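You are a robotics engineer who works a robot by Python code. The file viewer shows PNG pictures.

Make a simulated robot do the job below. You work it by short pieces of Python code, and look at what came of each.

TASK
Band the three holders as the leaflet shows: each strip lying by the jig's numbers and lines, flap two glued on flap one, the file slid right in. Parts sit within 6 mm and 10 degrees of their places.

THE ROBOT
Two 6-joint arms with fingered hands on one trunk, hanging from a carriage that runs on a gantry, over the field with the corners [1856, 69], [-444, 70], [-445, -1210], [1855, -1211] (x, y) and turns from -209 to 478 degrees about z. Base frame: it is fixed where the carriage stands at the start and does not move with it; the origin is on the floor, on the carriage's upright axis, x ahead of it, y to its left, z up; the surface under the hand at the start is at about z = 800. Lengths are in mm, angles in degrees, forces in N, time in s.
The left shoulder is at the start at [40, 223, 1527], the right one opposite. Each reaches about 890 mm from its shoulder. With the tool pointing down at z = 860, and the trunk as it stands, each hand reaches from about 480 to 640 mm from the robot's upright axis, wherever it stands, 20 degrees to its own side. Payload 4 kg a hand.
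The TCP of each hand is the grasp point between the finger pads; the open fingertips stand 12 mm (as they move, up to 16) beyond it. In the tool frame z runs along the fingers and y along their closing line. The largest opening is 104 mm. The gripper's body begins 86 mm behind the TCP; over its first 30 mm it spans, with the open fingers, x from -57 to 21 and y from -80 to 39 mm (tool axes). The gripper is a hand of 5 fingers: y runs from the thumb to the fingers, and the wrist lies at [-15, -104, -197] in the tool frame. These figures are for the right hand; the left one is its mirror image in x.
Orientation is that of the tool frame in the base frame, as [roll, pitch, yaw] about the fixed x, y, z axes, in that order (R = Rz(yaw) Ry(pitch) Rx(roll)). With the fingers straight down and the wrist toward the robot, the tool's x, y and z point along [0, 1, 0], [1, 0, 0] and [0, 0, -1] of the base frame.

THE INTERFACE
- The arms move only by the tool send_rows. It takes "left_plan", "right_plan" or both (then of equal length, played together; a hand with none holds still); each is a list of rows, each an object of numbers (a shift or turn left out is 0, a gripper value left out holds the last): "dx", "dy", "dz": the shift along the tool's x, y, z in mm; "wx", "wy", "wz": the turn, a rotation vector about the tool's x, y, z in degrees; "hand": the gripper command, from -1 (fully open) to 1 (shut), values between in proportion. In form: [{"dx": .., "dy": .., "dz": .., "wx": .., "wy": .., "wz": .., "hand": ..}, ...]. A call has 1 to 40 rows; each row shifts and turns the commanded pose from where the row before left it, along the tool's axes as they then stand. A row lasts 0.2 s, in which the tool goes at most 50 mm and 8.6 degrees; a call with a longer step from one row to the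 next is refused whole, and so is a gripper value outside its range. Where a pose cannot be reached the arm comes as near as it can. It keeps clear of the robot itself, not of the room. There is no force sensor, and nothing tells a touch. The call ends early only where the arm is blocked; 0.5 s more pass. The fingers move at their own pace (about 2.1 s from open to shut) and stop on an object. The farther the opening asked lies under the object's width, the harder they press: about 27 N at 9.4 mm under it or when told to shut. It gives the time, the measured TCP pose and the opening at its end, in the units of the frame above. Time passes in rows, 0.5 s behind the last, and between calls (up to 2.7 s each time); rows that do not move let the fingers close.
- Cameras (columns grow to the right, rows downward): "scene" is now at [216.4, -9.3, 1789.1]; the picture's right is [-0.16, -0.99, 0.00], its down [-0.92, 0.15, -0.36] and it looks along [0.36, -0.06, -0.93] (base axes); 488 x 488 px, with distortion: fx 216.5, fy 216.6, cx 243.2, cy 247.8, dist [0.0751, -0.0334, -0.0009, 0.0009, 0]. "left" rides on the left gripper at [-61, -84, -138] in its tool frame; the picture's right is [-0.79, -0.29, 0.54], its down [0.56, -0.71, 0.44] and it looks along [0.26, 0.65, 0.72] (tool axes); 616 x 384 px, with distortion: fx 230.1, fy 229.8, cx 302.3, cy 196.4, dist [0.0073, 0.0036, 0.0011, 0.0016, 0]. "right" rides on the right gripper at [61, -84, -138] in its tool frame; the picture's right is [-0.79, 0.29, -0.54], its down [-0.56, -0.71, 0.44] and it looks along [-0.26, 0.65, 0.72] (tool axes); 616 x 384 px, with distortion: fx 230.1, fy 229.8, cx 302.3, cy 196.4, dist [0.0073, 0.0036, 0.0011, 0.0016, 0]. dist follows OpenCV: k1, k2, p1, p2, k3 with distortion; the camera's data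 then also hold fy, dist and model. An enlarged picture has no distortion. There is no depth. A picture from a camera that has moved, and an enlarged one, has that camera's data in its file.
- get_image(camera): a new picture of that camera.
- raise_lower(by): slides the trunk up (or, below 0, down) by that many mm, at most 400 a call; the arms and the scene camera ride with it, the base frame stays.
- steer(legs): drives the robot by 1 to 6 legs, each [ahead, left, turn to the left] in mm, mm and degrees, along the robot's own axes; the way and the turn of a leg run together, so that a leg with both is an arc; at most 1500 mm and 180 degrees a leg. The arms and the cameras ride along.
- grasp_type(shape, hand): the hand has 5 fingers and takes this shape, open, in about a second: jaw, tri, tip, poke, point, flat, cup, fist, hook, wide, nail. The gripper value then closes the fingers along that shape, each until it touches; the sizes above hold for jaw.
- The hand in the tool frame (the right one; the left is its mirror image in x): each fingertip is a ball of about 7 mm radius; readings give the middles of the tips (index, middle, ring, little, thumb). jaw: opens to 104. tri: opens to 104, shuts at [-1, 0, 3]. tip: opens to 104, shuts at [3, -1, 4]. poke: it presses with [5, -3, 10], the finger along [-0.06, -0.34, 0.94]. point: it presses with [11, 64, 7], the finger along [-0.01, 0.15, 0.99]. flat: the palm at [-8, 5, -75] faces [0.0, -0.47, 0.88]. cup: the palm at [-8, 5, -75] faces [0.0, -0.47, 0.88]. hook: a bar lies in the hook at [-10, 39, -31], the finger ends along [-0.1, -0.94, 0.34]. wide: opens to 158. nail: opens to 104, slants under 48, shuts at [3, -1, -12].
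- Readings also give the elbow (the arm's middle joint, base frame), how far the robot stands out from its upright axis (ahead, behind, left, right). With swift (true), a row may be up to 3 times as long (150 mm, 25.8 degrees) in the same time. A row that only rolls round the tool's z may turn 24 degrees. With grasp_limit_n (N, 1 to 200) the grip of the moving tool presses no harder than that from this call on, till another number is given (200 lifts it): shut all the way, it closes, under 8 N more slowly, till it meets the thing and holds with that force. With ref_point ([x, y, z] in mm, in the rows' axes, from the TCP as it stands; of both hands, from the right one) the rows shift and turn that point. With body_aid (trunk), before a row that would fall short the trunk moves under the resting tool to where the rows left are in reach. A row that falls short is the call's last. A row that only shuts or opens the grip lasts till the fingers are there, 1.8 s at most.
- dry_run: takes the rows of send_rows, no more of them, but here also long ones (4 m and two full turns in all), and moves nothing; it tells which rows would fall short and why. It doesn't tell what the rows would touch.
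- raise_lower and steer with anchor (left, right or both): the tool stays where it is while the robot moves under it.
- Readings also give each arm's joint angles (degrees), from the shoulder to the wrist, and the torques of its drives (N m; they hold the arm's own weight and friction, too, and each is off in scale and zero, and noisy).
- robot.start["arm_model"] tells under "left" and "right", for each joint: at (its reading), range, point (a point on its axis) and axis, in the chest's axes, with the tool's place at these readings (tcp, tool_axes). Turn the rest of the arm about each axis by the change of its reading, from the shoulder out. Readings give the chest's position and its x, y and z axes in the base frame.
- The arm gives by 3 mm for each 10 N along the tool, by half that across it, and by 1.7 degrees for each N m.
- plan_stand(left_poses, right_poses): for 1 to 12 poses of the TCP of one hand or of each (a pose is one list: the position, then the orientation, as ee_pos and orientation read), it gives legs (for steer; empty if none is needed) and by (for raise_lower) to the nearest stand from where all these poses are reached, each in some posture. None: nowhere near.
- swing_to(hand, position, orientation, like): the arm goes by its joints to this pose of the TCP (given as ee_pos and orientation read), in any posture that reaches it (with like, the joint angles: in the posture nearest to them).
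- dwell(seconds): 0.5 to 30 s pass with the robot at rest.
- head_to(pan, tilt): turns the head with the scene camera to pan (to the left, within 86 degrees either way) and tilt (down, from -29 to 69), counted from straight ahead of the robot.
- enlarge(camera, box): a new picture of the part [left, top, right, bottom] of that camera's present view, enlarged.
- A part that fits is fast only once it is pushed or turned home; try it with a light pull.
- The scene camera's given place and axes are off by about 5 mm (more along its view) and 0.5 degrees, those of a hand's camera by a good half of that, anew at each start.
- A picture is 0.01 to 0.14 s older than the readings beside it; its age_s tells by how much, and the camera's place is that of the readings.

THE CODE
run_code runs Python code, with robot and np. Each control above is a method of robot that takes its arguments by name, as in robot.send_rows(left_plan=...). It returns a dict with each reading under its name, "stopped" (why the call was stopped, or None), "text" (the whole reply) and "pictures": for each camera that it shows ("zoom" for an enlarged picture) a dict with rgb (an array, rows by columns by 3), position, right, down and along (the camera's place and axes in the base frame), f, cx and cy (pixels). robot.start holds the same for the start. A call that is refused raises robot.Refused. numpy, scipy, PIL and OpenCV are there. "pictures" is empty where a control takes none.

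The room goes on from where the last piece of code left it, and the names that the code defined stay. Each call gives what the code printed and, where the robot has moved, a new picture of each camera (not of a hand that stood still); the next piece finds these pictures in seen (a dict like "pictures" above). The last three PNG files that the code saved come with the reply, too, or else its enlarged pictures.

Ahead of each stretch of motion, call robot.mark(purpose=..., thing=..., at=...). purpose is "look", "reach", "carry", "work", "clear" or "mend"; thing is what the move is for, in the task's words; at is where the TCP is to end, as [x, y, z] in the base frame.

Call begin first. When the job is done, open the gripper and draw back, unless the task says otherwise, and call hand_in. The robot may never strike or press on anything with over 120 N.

Request:
begin()

```text
The code runs in /workdir/runs/start0.
clock: 0.0
left_ee_pos: [310.3, 327.1, 1117.4]
left_orientation: [180.0, 0.0, 90.1]
left_opening: 103.7
left_shape: jaw
left_fingertips: [[-10.4, 57.8, 3.1], [10.4, 59.0, 4.5], [31.6, 58.7, -0.5], [53.8, 54.8, -18.2], [-0.1, -59.1, 2.1]]
left_joint angles: [-34.3, 29.8, 0.0, 141.0, 9.9, -67.7, 24.7]
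left_joint torques: [0.32, 5.53, 0.04, 7.35, -1.08, 0.69, 0.0]
left_elbow: [-106.6, 393.3, 1262.0]
right_ee_pos: [625.7, 77.3, 981.7]
right_orientation: [180.0, -0.1, 89.9]
right_opening: 103.4
right_shape: jaw
right_fingertips: [[10.3, 57.8, 3.0], [-10.3, 60.3, 3.9], [-31.2, 59.3, -0.2], [-55.1, 55.3, -18.0], [-0.6, -58.8, 1.9]]
right_joint angles: [56.9, -21.6, 0.0, 2.3, 137.2, 30.7, -133.8]
right_joint torques: [17.07, -6.02, 0.25, 4.41, 0.38, -0.66, 0.18]
right_elbow: [324.6, -96.9, 1375.8]
trunk travel left (down, up): [-780.0, 20.0]
robot x, y, heading: [-3.1, 0.3, -0.0]
stands out: [700.0, 176.0, 467.0, 295.0]
chest position: [0.7, 0.2, 1528.0]
chest axes: [[1.0, 0.0, 0.0], [0.0, 1.0, 0.0], [0.0, 0.0, 1.0]]
head pan, tilt: [-9.3, 68.8]
at 0 s; pictures: scene, right, left
```

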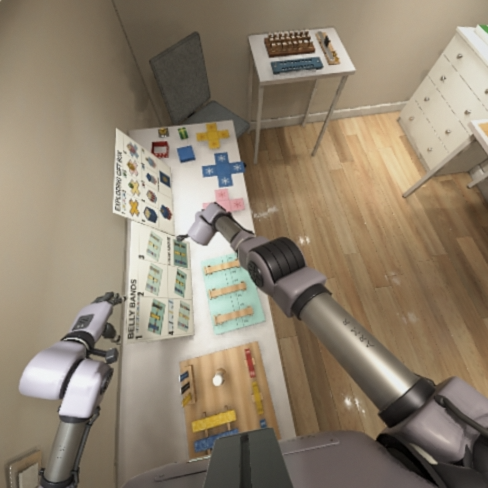

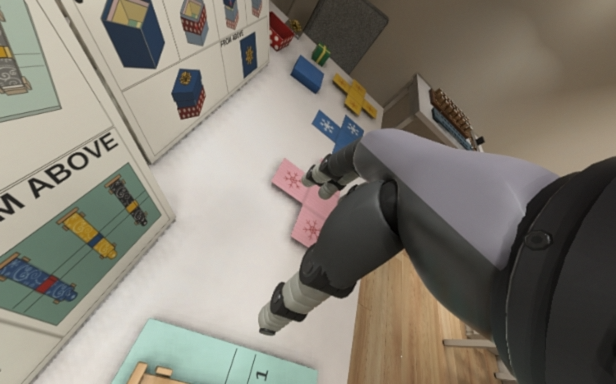

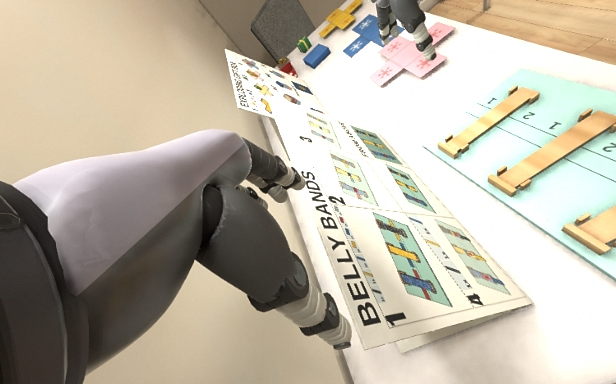

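```python
import json
from PIL import Image
print(robot.start.keys())
print(robot.start['text'] if 'text' in robot.start else '')
print(json.dumps(robot.start['arm_model'],default=str))
for k,p in robot.start['pictures'].items():
    print(k,{a:(b if a!='rgb' else b.shape) for a,b in p.items()})
r=robot.enlarge(camera='scene',box=[115,220,235,340])
Image.fromarray(r['pictures']['zoom']['rgb']).save('a.png')
print({a:(b if a!='rgb' else b.shape) for a,b in r['pictures']['zoom'].items()})
r=robot.enlarge(camera='scene',box=[170,335,290,455])
Image.fromarray(r['pictures']['zoom']['rgb']).save('b.png')
r=robot.enlarge(camera='scene',box=[185,245,285,345])
Image.fromarray(r['pictures']['zoom']['rgb']).save('c.png')
```

```text
dict_keys(['stopped', 'text', 'clock', 'left_ee_pos', 'left_orientation', 'left_opening', 'left_shape', 'left_fingertips', 'left_joint angles', 'left_joint torques', 'left_elbow', 'right_ee_pos', 'right_orientation', 'right_opening', 'right_shape', 'right_fingertips', 'right_joint angles', 'right_joint torques', 'right_elbow', 'trunk travel left (down, up)', 'robot x, y, heading', 'stands out', 'chest position', 'chest axes', 'head pan, tilt', 'pictures', 'arm_model'])
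clock: 0.0
left_ee_pos: [310.3, 327.1, 1117.4]
left_orientation: [180.0, 0.0, 90.1]
left_opening: 103.7
left_shape: jaw
left_fingertips: [[-10.4, 57.8, 3.1], [10.4, 59.0, 4.5], [31.6, 58.7, -0.5], [53.8, 54.8, -18.2], [-0.1, -59.1, 2.1]]
left_joint angles: [-34.3, 29.8, 0.0, 141.0, 9.9, -67.7, 24.7]
left_joint torques: [0.32, 5.53, 0.04, 7.35, -1.08, 0.69, 0.0]
left_elbow: [-106.6, 393.3, 1262.0]
right_ee_pos: [625.7, 77.3, 981.7]
right_orientation: [180.0, -0.1, 89.9]
right_opening: 103.4
right_shape: jaw
right_fingertips: [[10.3, 57.8, 3.0], [-10.3, 60.3, 3.9], [-31.2, 59.3, -0.2], [-55.1, 55.3, -18.0], [-0.6, -58.8, 1.9]]
right_joint angles: [56.9, -21.6, 0.0, 2.3, 137.2, 30.7, -133.8]
right_joint torques: [17.07, -6.02, 0.25, 4.41, 0.38, -0.66, 0.18]
right_elbow: [324.6, -96.9, 1375.8]
trunk travel left (down, up): [-780.0, 20.0]
robot x, y, heading: [-3.1, 0.3, -0.0]
stands out: [700.0, 176.0, 467.0, 295.0]
chest position: [0.7, 0.2, 1528.0]
chest axes: [[1.0, 0.0, 0.0], [0.0, 1.0, 0.0], [0.0, 0.0, 1.0]]
head pan, tilt: [-9.3, 68.8]
{"left": {"at": [-34.33, 29.81, 0.0, 141.04, 9.91, -67.68, 24.69], "range": [[-66.0, 170.0], [-23.0, 147.0], [0.0, 0.0], [2.0, 144.0], [-164.0, 164.0], [-115.0, 115.0], [-172.0, 172.0]], "point": [[40.0, 152.3, 0.0], [40.0, 223.0, 0.0], [-10.5, 274.3, -74.0], [-103.4, 394.1, -263.6], [-4.4, 365.3, -270.5], [205.5, 341.0, -212.3], [238.6, 341.0, -256.2]], "axis": [[0.0, -1.0, 0.0], [0.8258, 0.0, -0.564], [0.0, 0.0, 0.0], [-0.2803, -0.8677, -0.4105], [-0.8998, 0.3865, -0.2025], [-0.3337, -0.9085, -0.2514], [-0.6018, 0.0001, 0.7986]], "slides": [false, false, false, false, false, false, false], "tcp": [310.0, 326.0, -409.5], "tool_axes": [[0.0001, 1.0, 0.0], [1.0, -0.0001, 0.0], [0.0, 0.0, -1.0]]}, "right": {"at": [56.88, -21.64, 0.0, 2.29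, 137.2, 30.7, -133.8], "range": [[-66.0, 170.0], [-23.0, 147.0], [0.0, 0.0], [2.0, 144.0], [-164.0, 164.0], [-115.0, 115.0], [-172.0, 172.0]], "point": [[40.0, -152.4, 0.0], [40.0, -223.0, 0.0], [120.4, -184.9, -52.4], [324.4, -96.1, -149.4], [387.9, -59.2, -222.2], [519.8, 61.5, -349.0], [552.9, 61.5, -392.9]], "axis": [[0.0, -1.0, 0.0], [-0.5464, 0.0, -0.8375], [0.0, 0.0, 0.0], [0.3088, -0.9295, -0.2015], [0.7997, 0.3685, -0.474], [-0.5764, 0.692, -0.4345], [0.6019, -0.0001, -0.7986]], "slides": [false, false, false, false, false, false, false], "tcp": [624.3, 76.5, -546.2], "tool_axes": [[0.0, 1.0, -0.0001], [1.0, 0.0, 0.0001], [0.0001, -0.0001, -1.0]]}}
scene {'position': array([ 216.4,   -9.3, 1789.1]), 'right': array([-0.1614, -0.9869,  0.    ]), 'down': array([-0.9198,  0.1504, -0.3624]), 'along': array([ 0.3576, -0.0585, -0.932 ]), 'f': 216.5, 'cx': 243.2, 'cy': 247.8, 'fy': 216.6, 'dist': array([ 0.0751, -0.0334, -0.0009,  0.0009,  0.    ]), 'model': 'radial', 'age_s': 0.108, 'rgb': (488, 488, 3)}
right {'position': array([ 540.6,  137.8, 1117.9]), 'right': array([ 0.2889, -0.7888,  0.5426]), 'down': array([-0.7056, -0.5584, -0.4361]), 'along': array([ 0.6471, -0.2569, -0.7179]), 'f': 230.1, 'cx': 302.3, 'cy': 196.4, 'fy': 229.8, 'dist': array([0.0073, 0.0036, 0.0011, 0.0016, 0.    ]), 'model': 'radial', 'age_s': 0.111, 'rgb': (384, 616, 3)}
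left {'position': array([ 226. ,  264.8, 1254.3]), 'right': array([-0.2879, -0.7893, -0.5423]), 'down': array([-0.7055,  0.5577, -0.4373]), 'along': array([ 0.6477,  0.2566, -0.7174]), 'f': 230.1, 'cx': 302.3, 'cy': 196.4, 'fy': 229.8, 'dist': array([0.0073, 0.0036, 0.0011, 0.0016, 0.    ]), 'model': 'radial', 'age_s': 0.106, 'rgb': (384, 616, 3)}
{'position': array([ 216.4,   -9.3, 1789.1]), 'right': array([-0.1614, -0.9869,  0.    ]), 'down': array([-0.9198,  0.1504, -0.3624]), 'along': array([ 0.3576, -0.0585, -0.932 ]), 'f': 888.6, 'cx': 518.4, 'cy': 113.7, 'age_s': 0.108, 'rgb': (488, 488, 3)}
at 0 s; pictures: a.png, b.png, c.png
```

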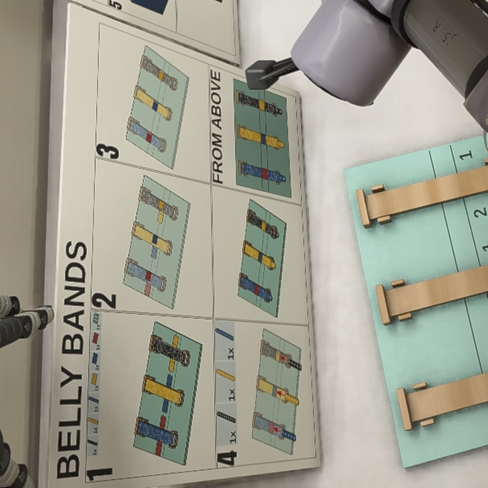

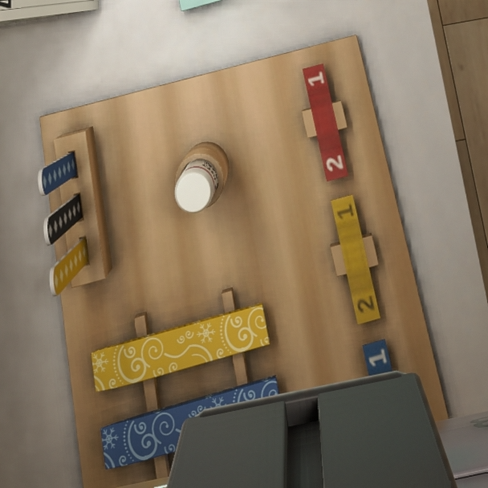

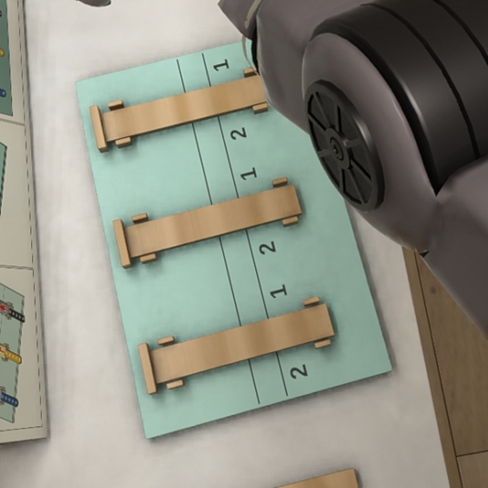

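```python
def zoom(cam,box,name=None,rot=0,scale=1):
    r=robot.enlarge(camera=cam,box=box)
    p=r['pictures']['zoom']
    im=Image.fromarray(p['rgb'])
    if rot: im=im.rotate(rot,expand=True,resample=Image.BICUBIC)
    if scale!=1: im=im.resize((int(im.width*scale),int(im.height*scale)),Image.LANCZOS)
    if name: im.save(name)
    return p
zoom('left',[340,195,460,330],'a.png',rot=-90,scale=2)
zoom('left',[420,205,535,320],'b.png',rot=-90,scale=2)
zoom('left',[300,100,440,220],'c.png',rot=-90,scale=2)
```

```text
at 0 s; pictures: a.png, b.png, c.png
```

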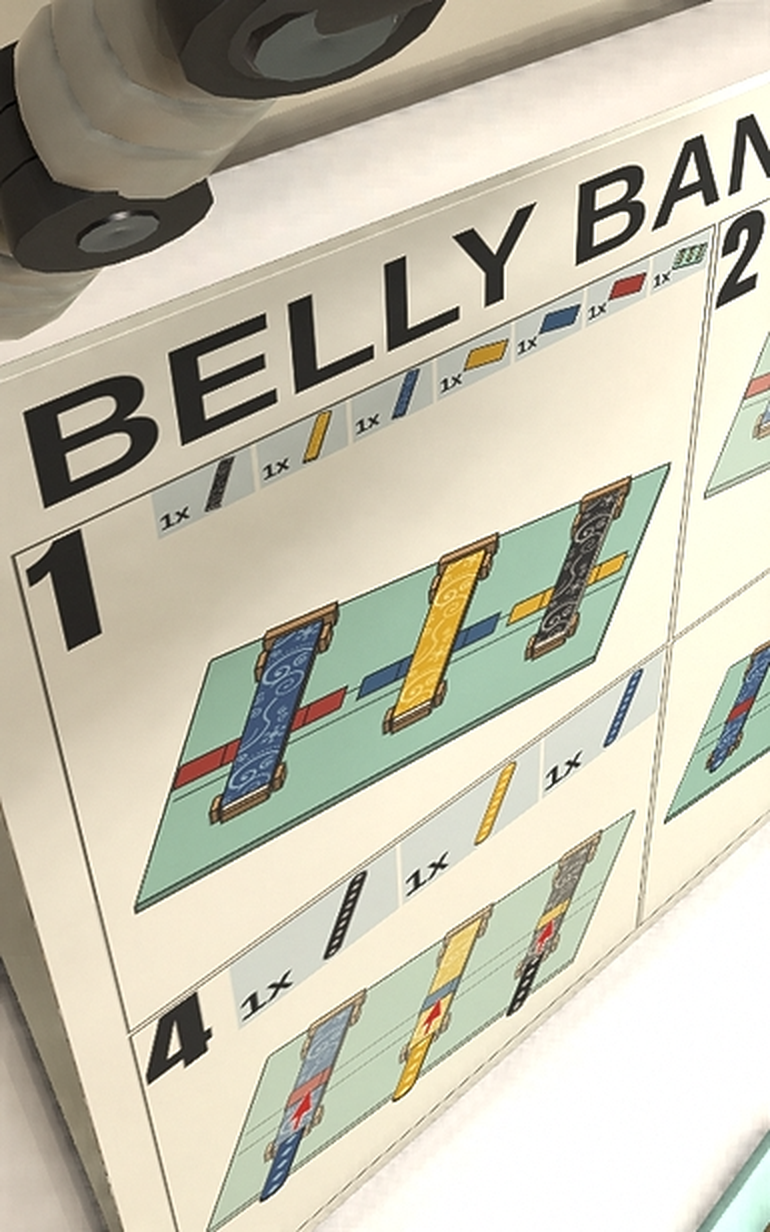

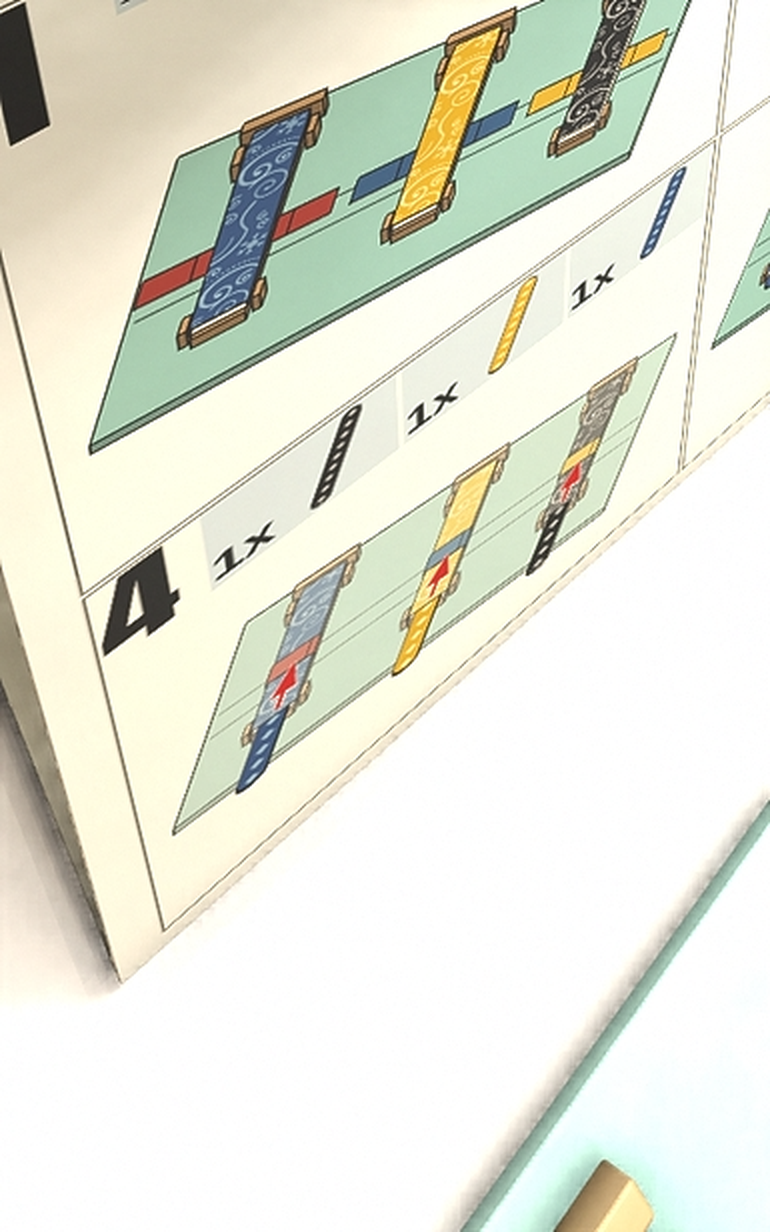

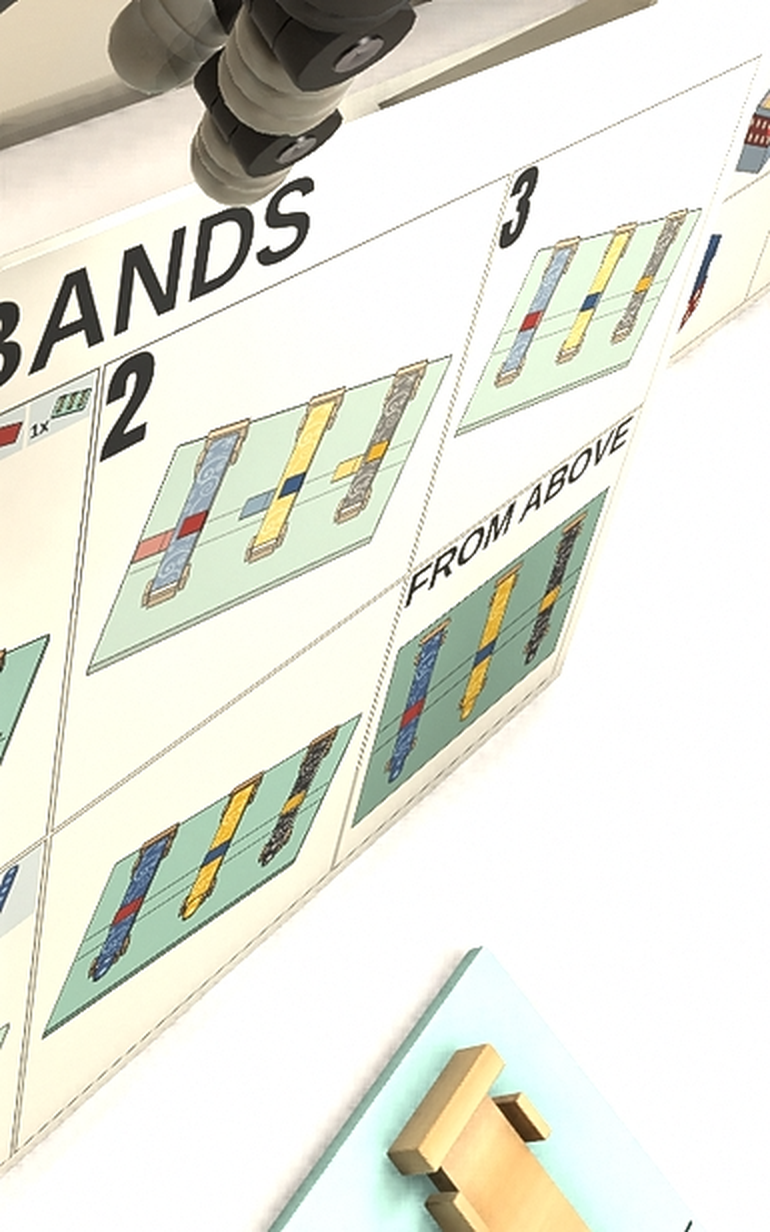

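```python
zoom('scene',[125,270,205,350],'a.png',rot=-90,scale=2)
zoom('scene',[125,220,205,300],'b.png',rot=-90,scale=2)
zoom('right',[0,130,180,340],'c.png',rot=0,scale=2)
```

```text
at 0 s; pictures: a.png, b.png, c.png
```

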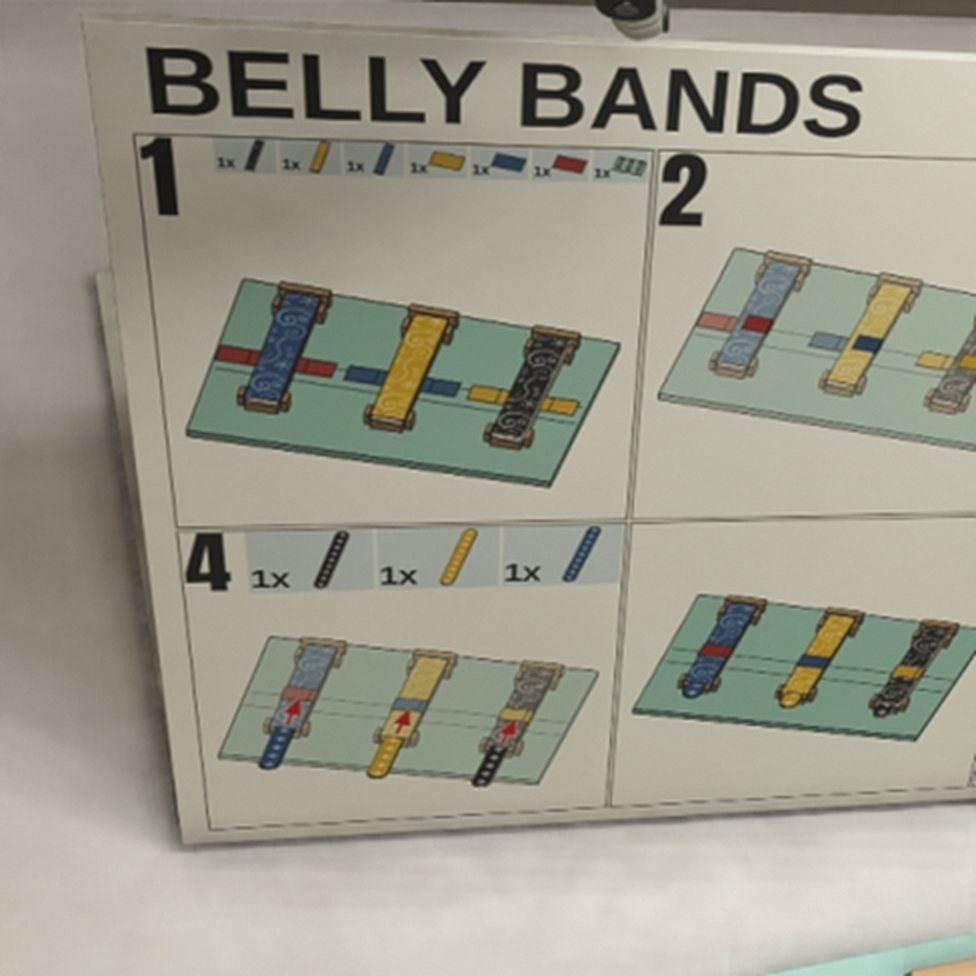

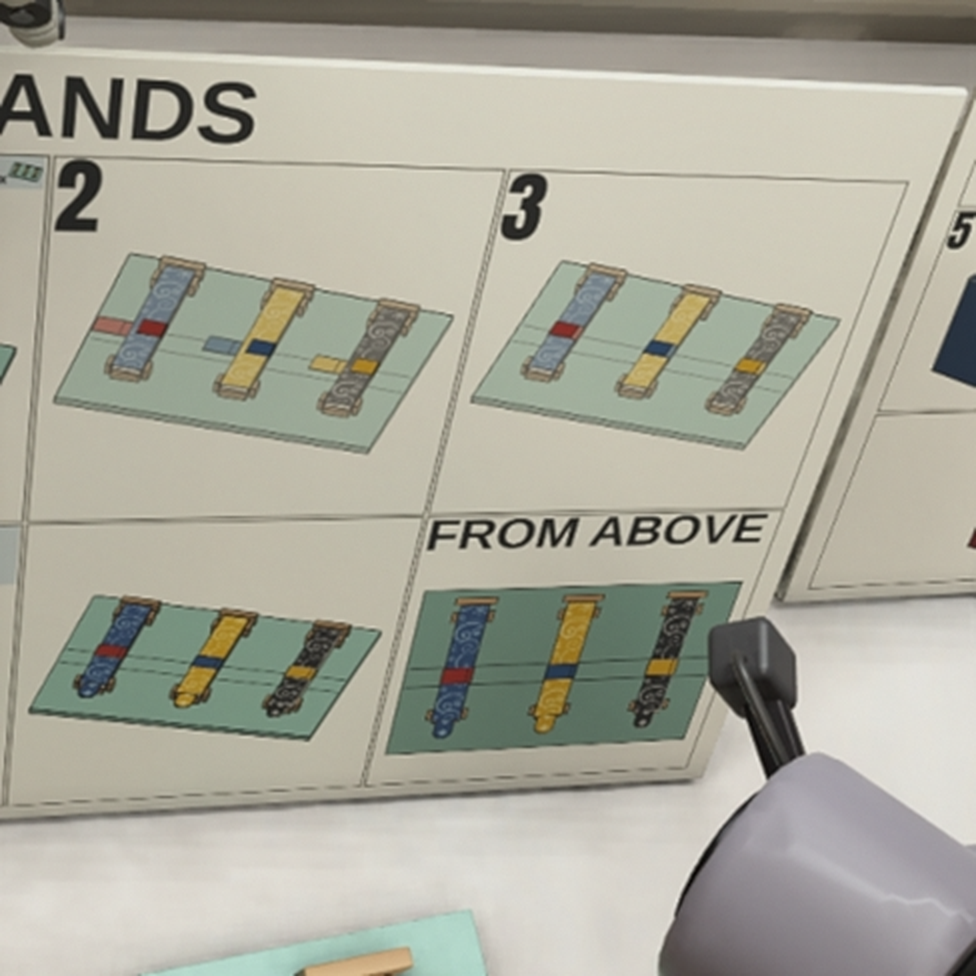

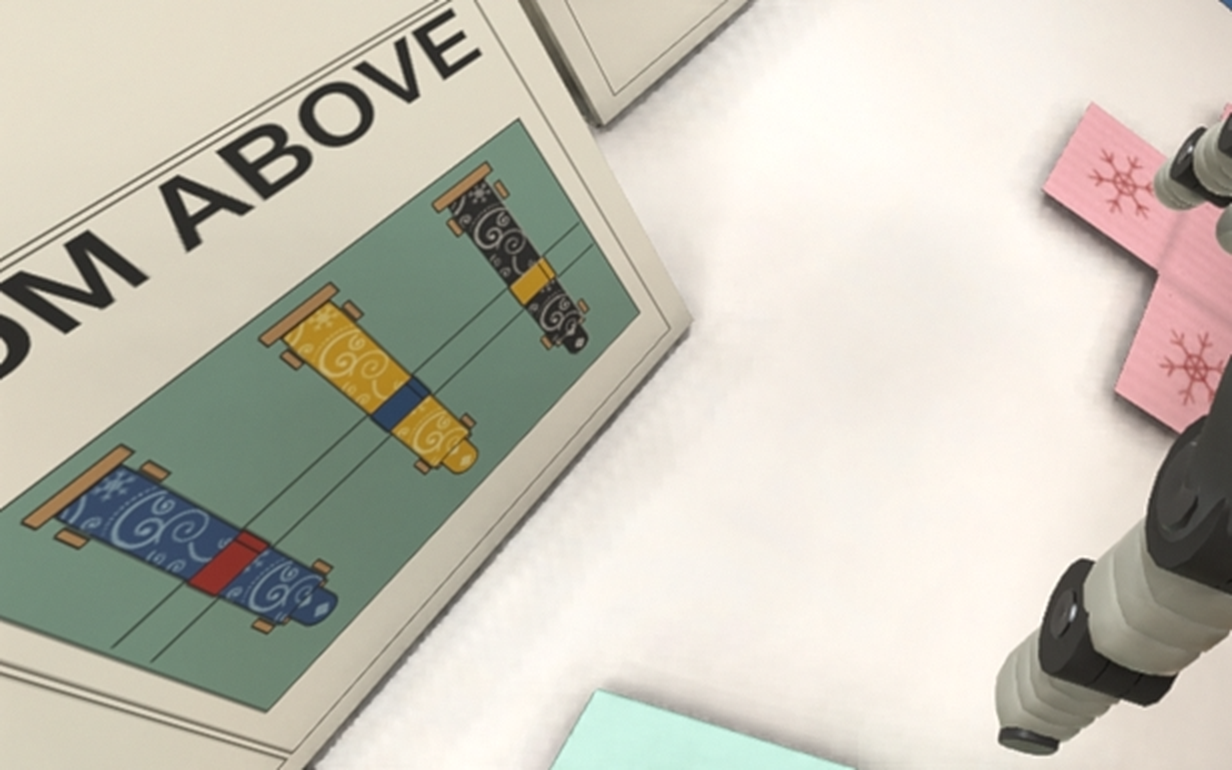

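```python
zoom('scene',[170,340,250,420],'a.png',rot=-90,scale=2)
zoom('scene',[205,340,285,420],'b.png',rot=-90,scale=2)
zoom('left',[420,60,616,280],'c.png',rot=0,scale=2)
```

```text
at 0 s; pictures: a.png, b.png, c.png
```

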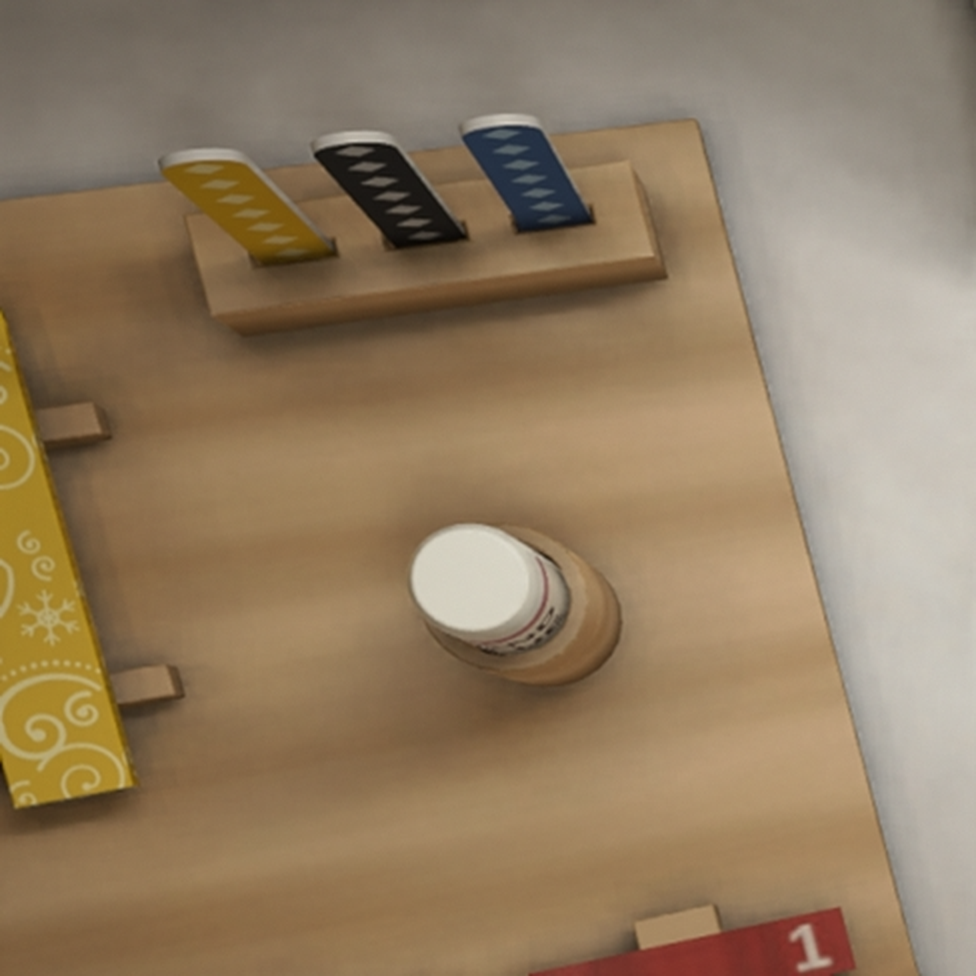

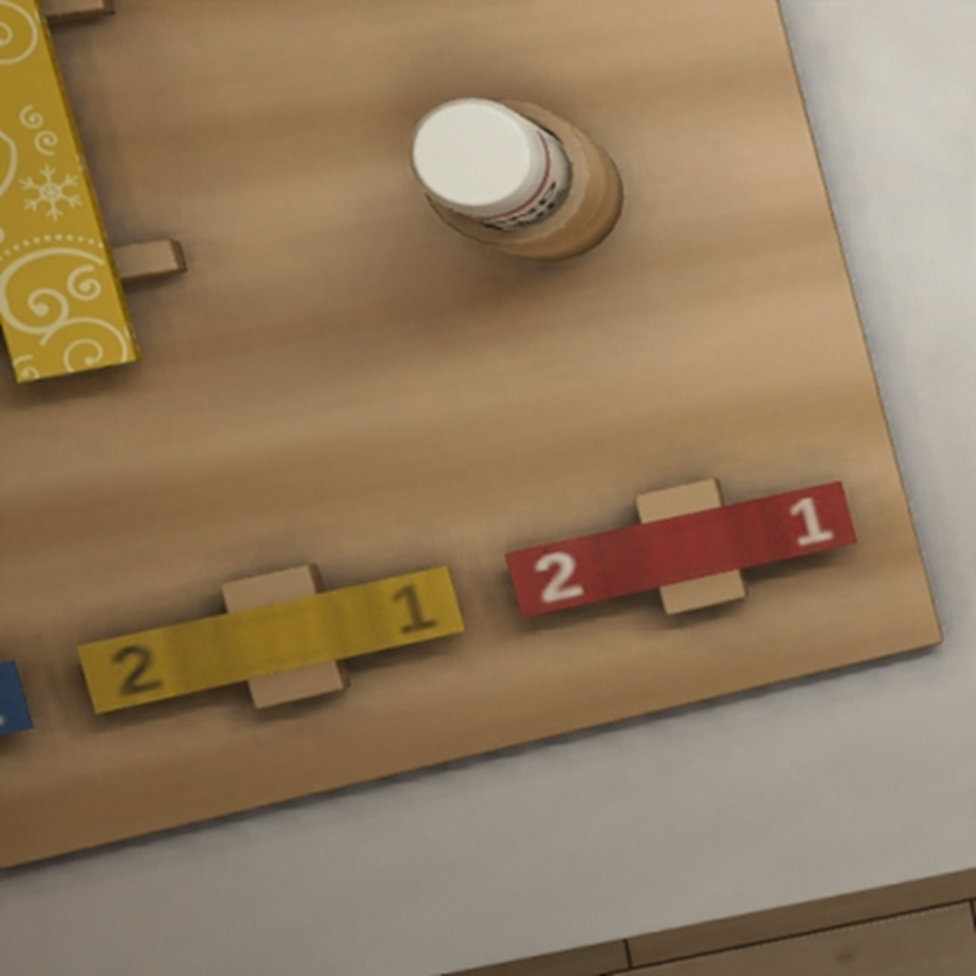

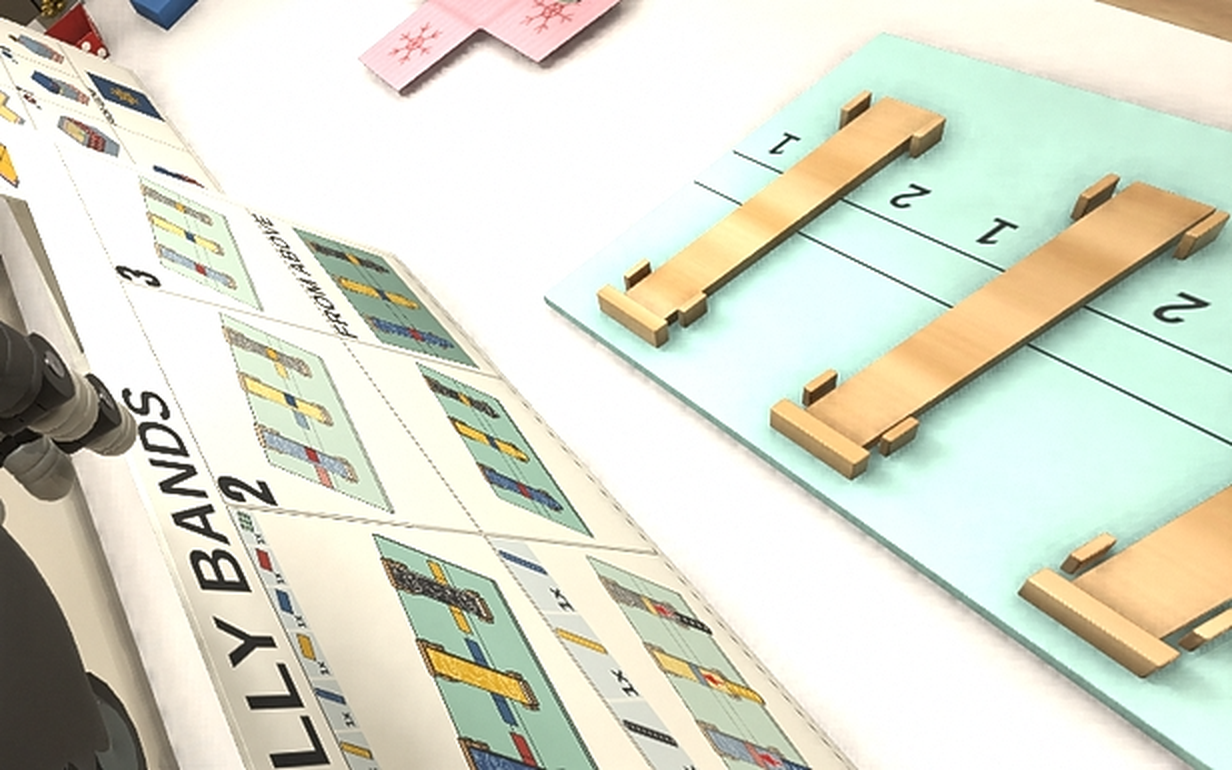

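```python
import cv2, pickle, os
from scipy.spatial.transform import Rotation as Rot
np.set_printoptions(precision=2,suppress=True,linewidth=160)
def camR(p): return np.array([p['right'],p['down'],p['along']],float).T
def ray(p,u,v):
    fy=p.get('fy',p['f'])
    if 'dist' in p and p['dist'] is not None:
        K=np.array([[p['f'],0,p['cx']],[0,fy,p['cy']],[0,0,1.]])
        x,y=cv2.undistortPoints(np.array([[[u,v]]],float),K,np.array(p['dist'],float))[0,0]
    else: x,y=(u-p['cx'])/p['f'],(v-p['cy'])/fy
    d=camR(p)@np.array([x,y,1.]); return np.array(p['position'],float),d/np.linalg.norm(d)
def onz(p,u,v,z):
    o,d=ray(p,u,v); return o+d*(z-o[2])/d[2]
def proj(p,X):
    X=np.atleast_2d(np.array(X,float)); c=(X-np.array(p['position']))@camR(p)
    x=c[:,0]/c[:,2]; y=c[:,1]/c[:,2]
    if 'dist' in p and p['dist'] is not None:
        k1,k2,p1,p2,k3=p['dist']; r2=x*x+y*y; s=1+k1*r2+k2*r2*r2+k3*r2**3
        x,y=x*s+2*p1*x*y+p2*(r2+2*x*x), y*s+p1*(r2+2*y*y)+2*p2*x*y
    return np.stack([p['f']*x+p['cx'],p.get('fy',p['f'])*y+p['cy']],1)
def tri(obs):
    A=np.zeros((3,3));b=np.zeros(3)
    for p,u,v in obs:
        o,d=ray(p,u,v);M=np.eye(3)-np.outer(d,d);A+=M;b+=M@o
    X=np.linalg.solve(A,b)
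    return X,[float(np.linalg.norm(np.cross(X-ray(p,u,v)[0],ray(p,u,v)[1]))) for p,u,v in obs]
def ortho(ps,x0,x1,y0,y1,z,s=2,grid=20,name=None):
    if isinstance(ps,dict): ps=[ps]
    xs=np.arange(x0,x1,1/s); ys=np.arange(y1,y0,-1/s)
    X,Y=np.meshgrid(xs,ys); P=np.stack([X.ravel(),Y.ravel(),np.full(X.size,z)],1)
    out=np.zeros(X.shape+(3,),np.uint8)
    for p in ps:
        uv=proj(p,P).reshape(X.shape+(2,)).astype(np.float32)
        h,w=p['rgb'].shape[:2]
        dep=((P-np.array(p['position']))@np.array(p['along'])).reshape(X.shape)
        m=(uv[...,0]>=0)&(uv[...,0]<=w-1)&(uv[...,1]>=0)&(uv[...,1]<=h-1)&(dep>0)
        im=cv2.remap(np.ascontiguousarray(p['rgb']),uv[...,0],uv[...,1],cv2.INTER_CUBIC)
        out[m]=im[m]
    if grid:
        ov=out.copy()
        for x in np.arange(np.ceil(x0/grid)*grid,x1,grid):
            u=int(round((x-x0)*s)); cv2.line(ov,(u,0),(u,out.shape[0]),(255,0,255),1)
        for y in np.arange(np.ceil(y0/grid)*grid,y1,grid):
            v=int(round((y1-y)*s)); cv2.line(ov,(0,v),(out.shape[1],v),(255,0,255),1)
        out=cv2.addWeighted(ov,0.25,out,0.75,0)
        for x in np.arange(np.ceil(x0/grid)*grid,x1,grid):
            u=int(round((x-x0)*s)); cv2.putText(out,'%d'%x,(u+1,11),0,0.35,(255,0,0),1,cv2.LINE_AA)
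        for y in np.arange(np.ceil(y0/grid)*grid,y1,grid):
            v=int(round((y1-y)*s)); cv2.putText(out,'%d'%y,(1,v-2),0,0.35,(255,0,0),1,cv2.LINE_AA)
    if name: Image.fromarray(out).save(name)
    return out
def tiles(cam,box,size=82,step=None):
    W,H=(488,488) if cam=='scene' else (616,384)
    sw=size; sh=size*H/W
    l,t,r,b=box; out=[]
    nx=max(1,int(np.ceil((r-l-sw)/(sw*0.85)))+1); ny=max(1,int(np.ceil((b-t-sh)/(sh*0.85)))+1)
    for y in np.linspace(t,max(t,b-sh),ny):
        for x in np.linspace(l,max(l,r-sw),nx):
            out.append(zoom(cam,[int(x),int(y),int(min(W,x+sw)),int(min(H,y+sh))]))
    return out
S0=tiles('scene',[110,200,310,470])
L0=tiles('left',[400,50,616,290],size=110)
R0=tiles('right',[90,300,330,384],size=110)
print(len(S0),len(L0),len(R0))
ortho(S0,-200,600,-200,380,800,s=1.6,grid=50,name='a.png');
ortho(L0,200,600,-120,180,805,s=3,grid=20,name='b.png');
ortho(S0,200,600,-120,180,805,s=3,grid=20,name='c.png');
```

```text
12 12 6
at 0 s; pictures: a.png, b.png, c.png
```

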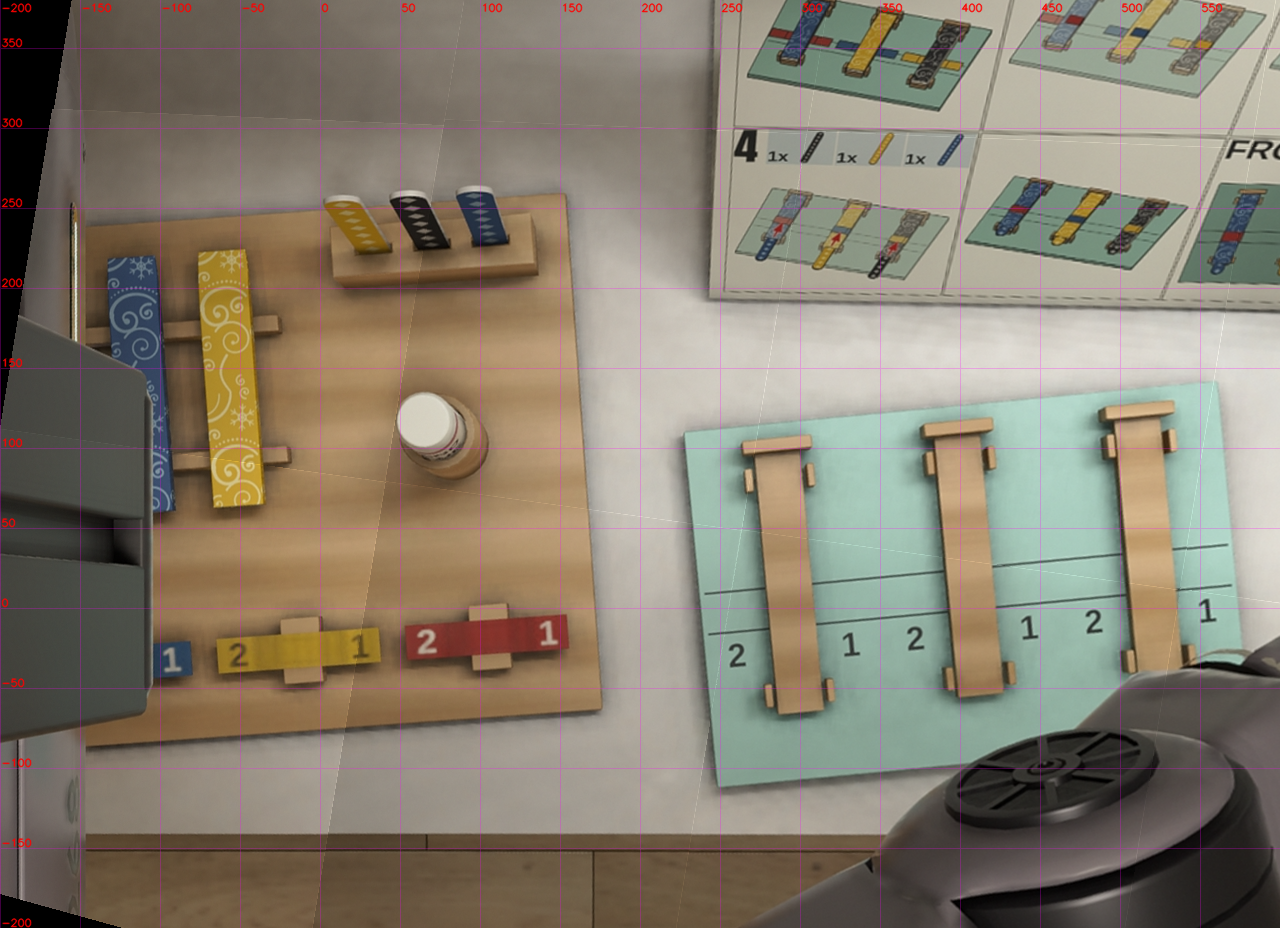

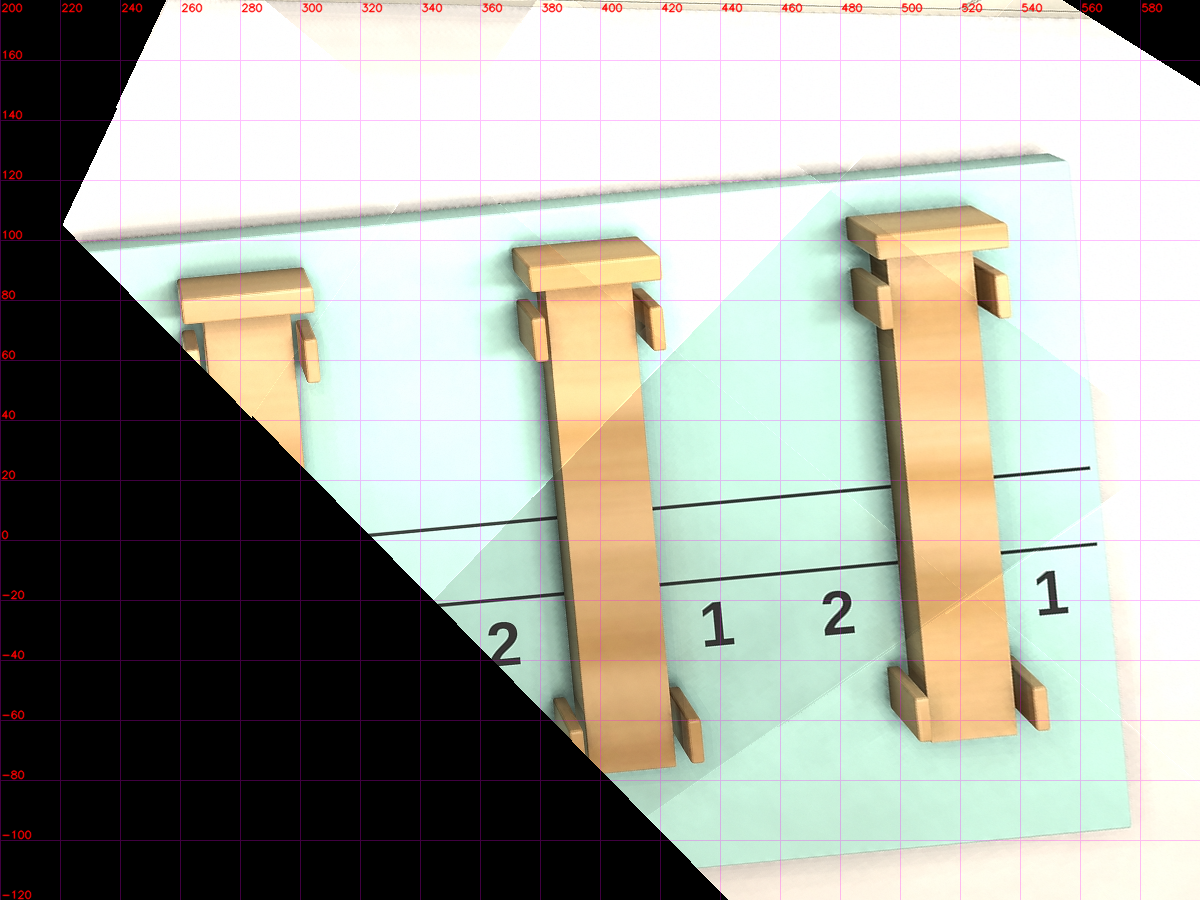

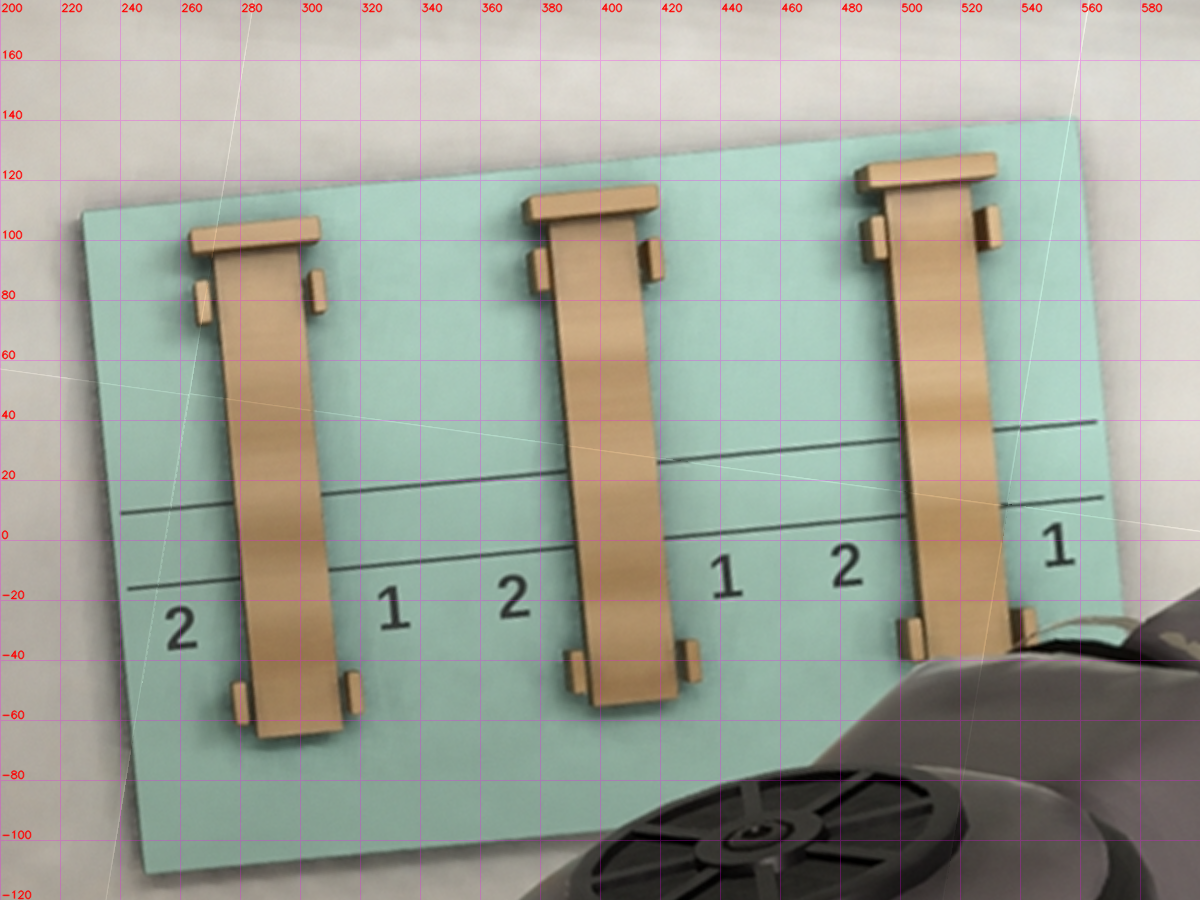

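```python
from scipy.optimize import least_squares
AM=robot.start['arm_model']
IDX=[0,1,3,4,5,6]
def rotm(a,deg):
    a=np.array(a,float); a/=np.linalg.norm(a); t=np.radians(deg)
    K=np.array([[0,-a[2],a[1]],[a[2],0,-a[0]],[-a[1],a[0],0]]); return np.eye(3)+np.sin(t)*K+(1-np.cos(t))*K@K
def fk(h,q,full=False):
    m=AM[h]; R=np.eye(3); t=np.zeros(3); pts=[]; axs=[]
    for i in range(7):
        p=np.array(m['point'][i]); pts.append(R@p+t)
        if i==2: axs.append(np.zeros(3)); continue
        axs.append(R@np.array(m['axis'][i]))
        Ri=rotm(m['axis'][i],q[i]-m['at'][i]); t=R@(p-Ri@p)+t; R=R@Ri
    P=R@np.array(m['tcp'])+t; T=R@np.array(m['tool_axes']).T
    return (P,T,np.array(pts),np.array(axs)) if full else (P,T)
def ik(h,P,T,q0,iters=60):
    rg=np.array(AM[h]['range']); q=np.array(q0,float)
    for it in range(iters):
        p,R,pts,axs=fk(h,q,True)
        e=np.r_[P-p,200*Rot.from_matrix(T@R.T).as_rotvec()]
        if np.linalg.norm(e)<0.05: break
        J=np.array([np.r_[np.cross(axs[i],p-pts[i]),200*axs[i]] for i in IDX]).T
        dq=np.degrees(J.T@np.linalg.solve(J@J.T+(25+min(np.linalg.norm(e)**2*0.05,2000))*np.eye(6),e))
        dq*=min(1,20/np.abs(dq).max())
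        q[IDX]+=dq; q=np.clip(q,rg[:,0],rg[:,1])
    p,R=fk(h,q); e=np.r_[P-p,200*Rot.from_matrix(T@R.T).as_rotvec()]
    return q,float(np.linalg.norm(e))
def margin(h,q):
    rg=np.array(AM[h]['range']); return float(np.min(np.minimum(q-rg[:,0],rg[:,1]-q)[IDX]))
rng=np.random.default_rng(0)
def ikall(h,P,T,n=25):
    rg=np.array(AM[h]['range']); sols=[]
    for k in range(n):
        q,e=ik(h,P,T,rng.uniform(rg[:,0],rg[:,1]))
        if e<0.5 and not any(np.abs(q-s).max()<3 for s in sols): sols.append(q)
    return sols
Rz=lambda d: rotm([0,0,1],d)
Rx=lambda d: rotm([1,0,0],d)
Ry=lambda d: rotm([0,1,0],d)
def eul2R(o): return Rot.from_euler('xyz',o,degrees=True).as_matrix()
def R2eul(R): return Rot.from_matrix(R).as_euler('xyz',degrees=True)
DOWN=np.array([[0,1,0],[1,0,0],[0,0,-1.]]).T
for h in ['left','right']:
    print(h,fk(h,robot.start[h+'_joint angles'])[0]+robot.start['chest position'],robot.start[h+'_ee_pos'])
    P,T,pts,axs=fk(h,AM[h]['at'],True); print((pts-P)@T, axs@T)
for dz in [-400,-500,-600]:
  for fwd in [400,500,600]:
    print(dz,fwd,[np.round(s) for s in ikall('right',np.array([fwd,-150,dz]),DOWN,15)])
```

```text
left [ 310.79  326.37 1118.34] [310.3, 327.1, 1117.4]
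[[-173.73 -269.98 -409.5 ]
 [-103.03 -269.99 -409.5 ]
 [ -51.73 -320.49 -335.5 ]
 [  68.06 -413.41 -145.9 ]
 [  39.27 -314.4  -139.  ]
 [  14.99 -104.5  -197.2 ]
 [  14.99  -71.4  -153.3 ]] [[-1.    0.    0.  ]
 [ 0.    0.83  0.56]
 [ 0.    0.    0.  ]
 [-0.87 -0.28  0.41]
 [ 0.39 -0.9   0.2 ]
 [-0.91 -0.33  0.25]
 [ 0.   -0.6  -0.8 ]]
right [625.44  76.16 981.95] [625.7, 77.3, 981.7]
[[-228.95 -584.25 -546.24]
 [-299.55 -584.25 -546.23]
 [-261.45 -503.85 -493.82]
 [-172.64 -299.86 -396.81]
 [-135.73 -236.37 -324.01]
 [ -15.02 -104.48 -197.21]
 [ -15.02  -71.38 -153.31]] [[-1.    0.    0.  ]
 [ 0.   -0.55  0.84]
 [ 0.    0.    0.  ]
 [-0.93  0.31  0.2 ]
 [ 0.37  0.8   0.47]
 [ 0.69 -0.58  0.43]
 [-0.    0.6   0.8 ]]
-400 400 []
-400 500 []
-400 600 [array([ 23., -18.,   0.,  88., -18., -74.,   1.])]
-500 400 []
-500 500 [array([  3., -21.,   0.,  96., -19., -62.,  -2.])]
-500 600 [array([ 20., -15.,   0.,  74., -17., -58.,   5.])]
-600 400 [array([-13., -20.,   0.,  94., -19., -43.,  -2.])]
-600 500 [array([  4., -16.,   0.,  77., -19., -44.,   5.])]
-600 600 [array([ 23., -12.,   0.,  50., -20., -38.,  13.])]
at 0 s; pictures: none, as the robot has not moved
```

```python
import time
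t0=time.time()
def reachmap(h,T,dz,q0,xs=range(300,801,50),ys=range(200,-801,-100)):
    print('      '+' '.join('%4d'%y for y in ys))
    for x in list(xs)[::-1]:
        row=[]
        for y in ys:
            best=-1
            for s in q0:
                q,e=ik(h,np.array([x,y,dz],float),T,s,40)
                if e<0.5: best=max(best,margin(h,q)); break
            row.append('%4d'%best if best>=0 else '   .')
        print('%4d  '%x+' '.join(row))
seeds=[[10,10,0,80,0,-50,0],[10,50,0,80,40,-50,40]]
for dz in [-450,-570]:
  for psi in [0,90]:
    print('dz',dz,'psi',psi); reachmap('right',Rz(psi)@DOWN,dz,seeds,xs=range(300,751,75))
print(time.time()-t0)
print(robot.plan_stand(right_poses=[[100,-30,830,180,0,180],[300,0,830,180,0,180]]))
```

```text
dz -450 psi 0
       200  100    0 -100 -200 -300 -400 -500 -600 -700 -800
 750     .    .    .    .   15    .    .    .    .    .    .
 675     .    .    .    4   15   26   36   29    .    .    .
 600     .    .    .    0   12   27   40   51   38    .    .
 525     .    .    .    .   10   28   45   54   59    .    .
 450     .    .    .    .    6   27   31   41   57   57    .
 375     .    .    .    .    1   16   21   25   14   46    .
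 300     .    .    .    .    .    7   12    .    .    .   33
dz -450 psi 90
       200  100    0 -100 -200 -300 -400 -500 -600 -700 -800
 750     .    .    .    .    .    .    .    .    .    .    .
 675     .    .    .    .    .    .    .    .    .    .    .
 600     .    .    6   15   17   18    .    .    .    .    .
 525     .    .    1   11    9    9   10    .    .    .    .
 450     .    .    .    4    5   10   12   10    .    .    .
 375     .    .    .    .    5   17   24   20    9    .    .
 300     .    .    .    .    8   19   31   42   23    .    .
dz -570 psi 0
       200  100    0 -100 -200 -300 -400 -500 -600 -700 -800
 750     .    .    .    .    .    .    .    .    .    .    .
 675     .    .    .    .   16   23    .    .    .    .    .
 600     .    .    .    5   15   26   36   31    .    .    .
 525     .    .    .    1   13   27   40   50   31    .    .
 450     .    .    .    .   11   27   43   56   60    .    .
 375     .    .    .    .    8   28   41   46   52   38    .
 300     .    .    .    .    6   29   31   29   33   52    .
dz -570 psi 90
       200  100    0 -100 -200 -300 -400 -500 -600 -700 -800
 750     .    .    .    .    .    .    .    .    .    .    .
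 675     .    .    .    .    .    .    .    .    .    .    .
 600     .    .    .    .    .    .    .    .    .    .    .
 525     .    .    5   15   26   27    .    .    .    .    .
 450     .    .    1   13   21   21   22    .    .    .    .
 375     .    .    .   11   19   23   24   22    .    .    .
 300     .    .    .    9   21   28   33   29    .    .    .
31.29236650466919
{'stopped': None, 'text': 'legs: []\nby: -100.0', 'legs': [], 'by': -100.0, 'pictures': {}}
at 0 s; pictures: scene
```

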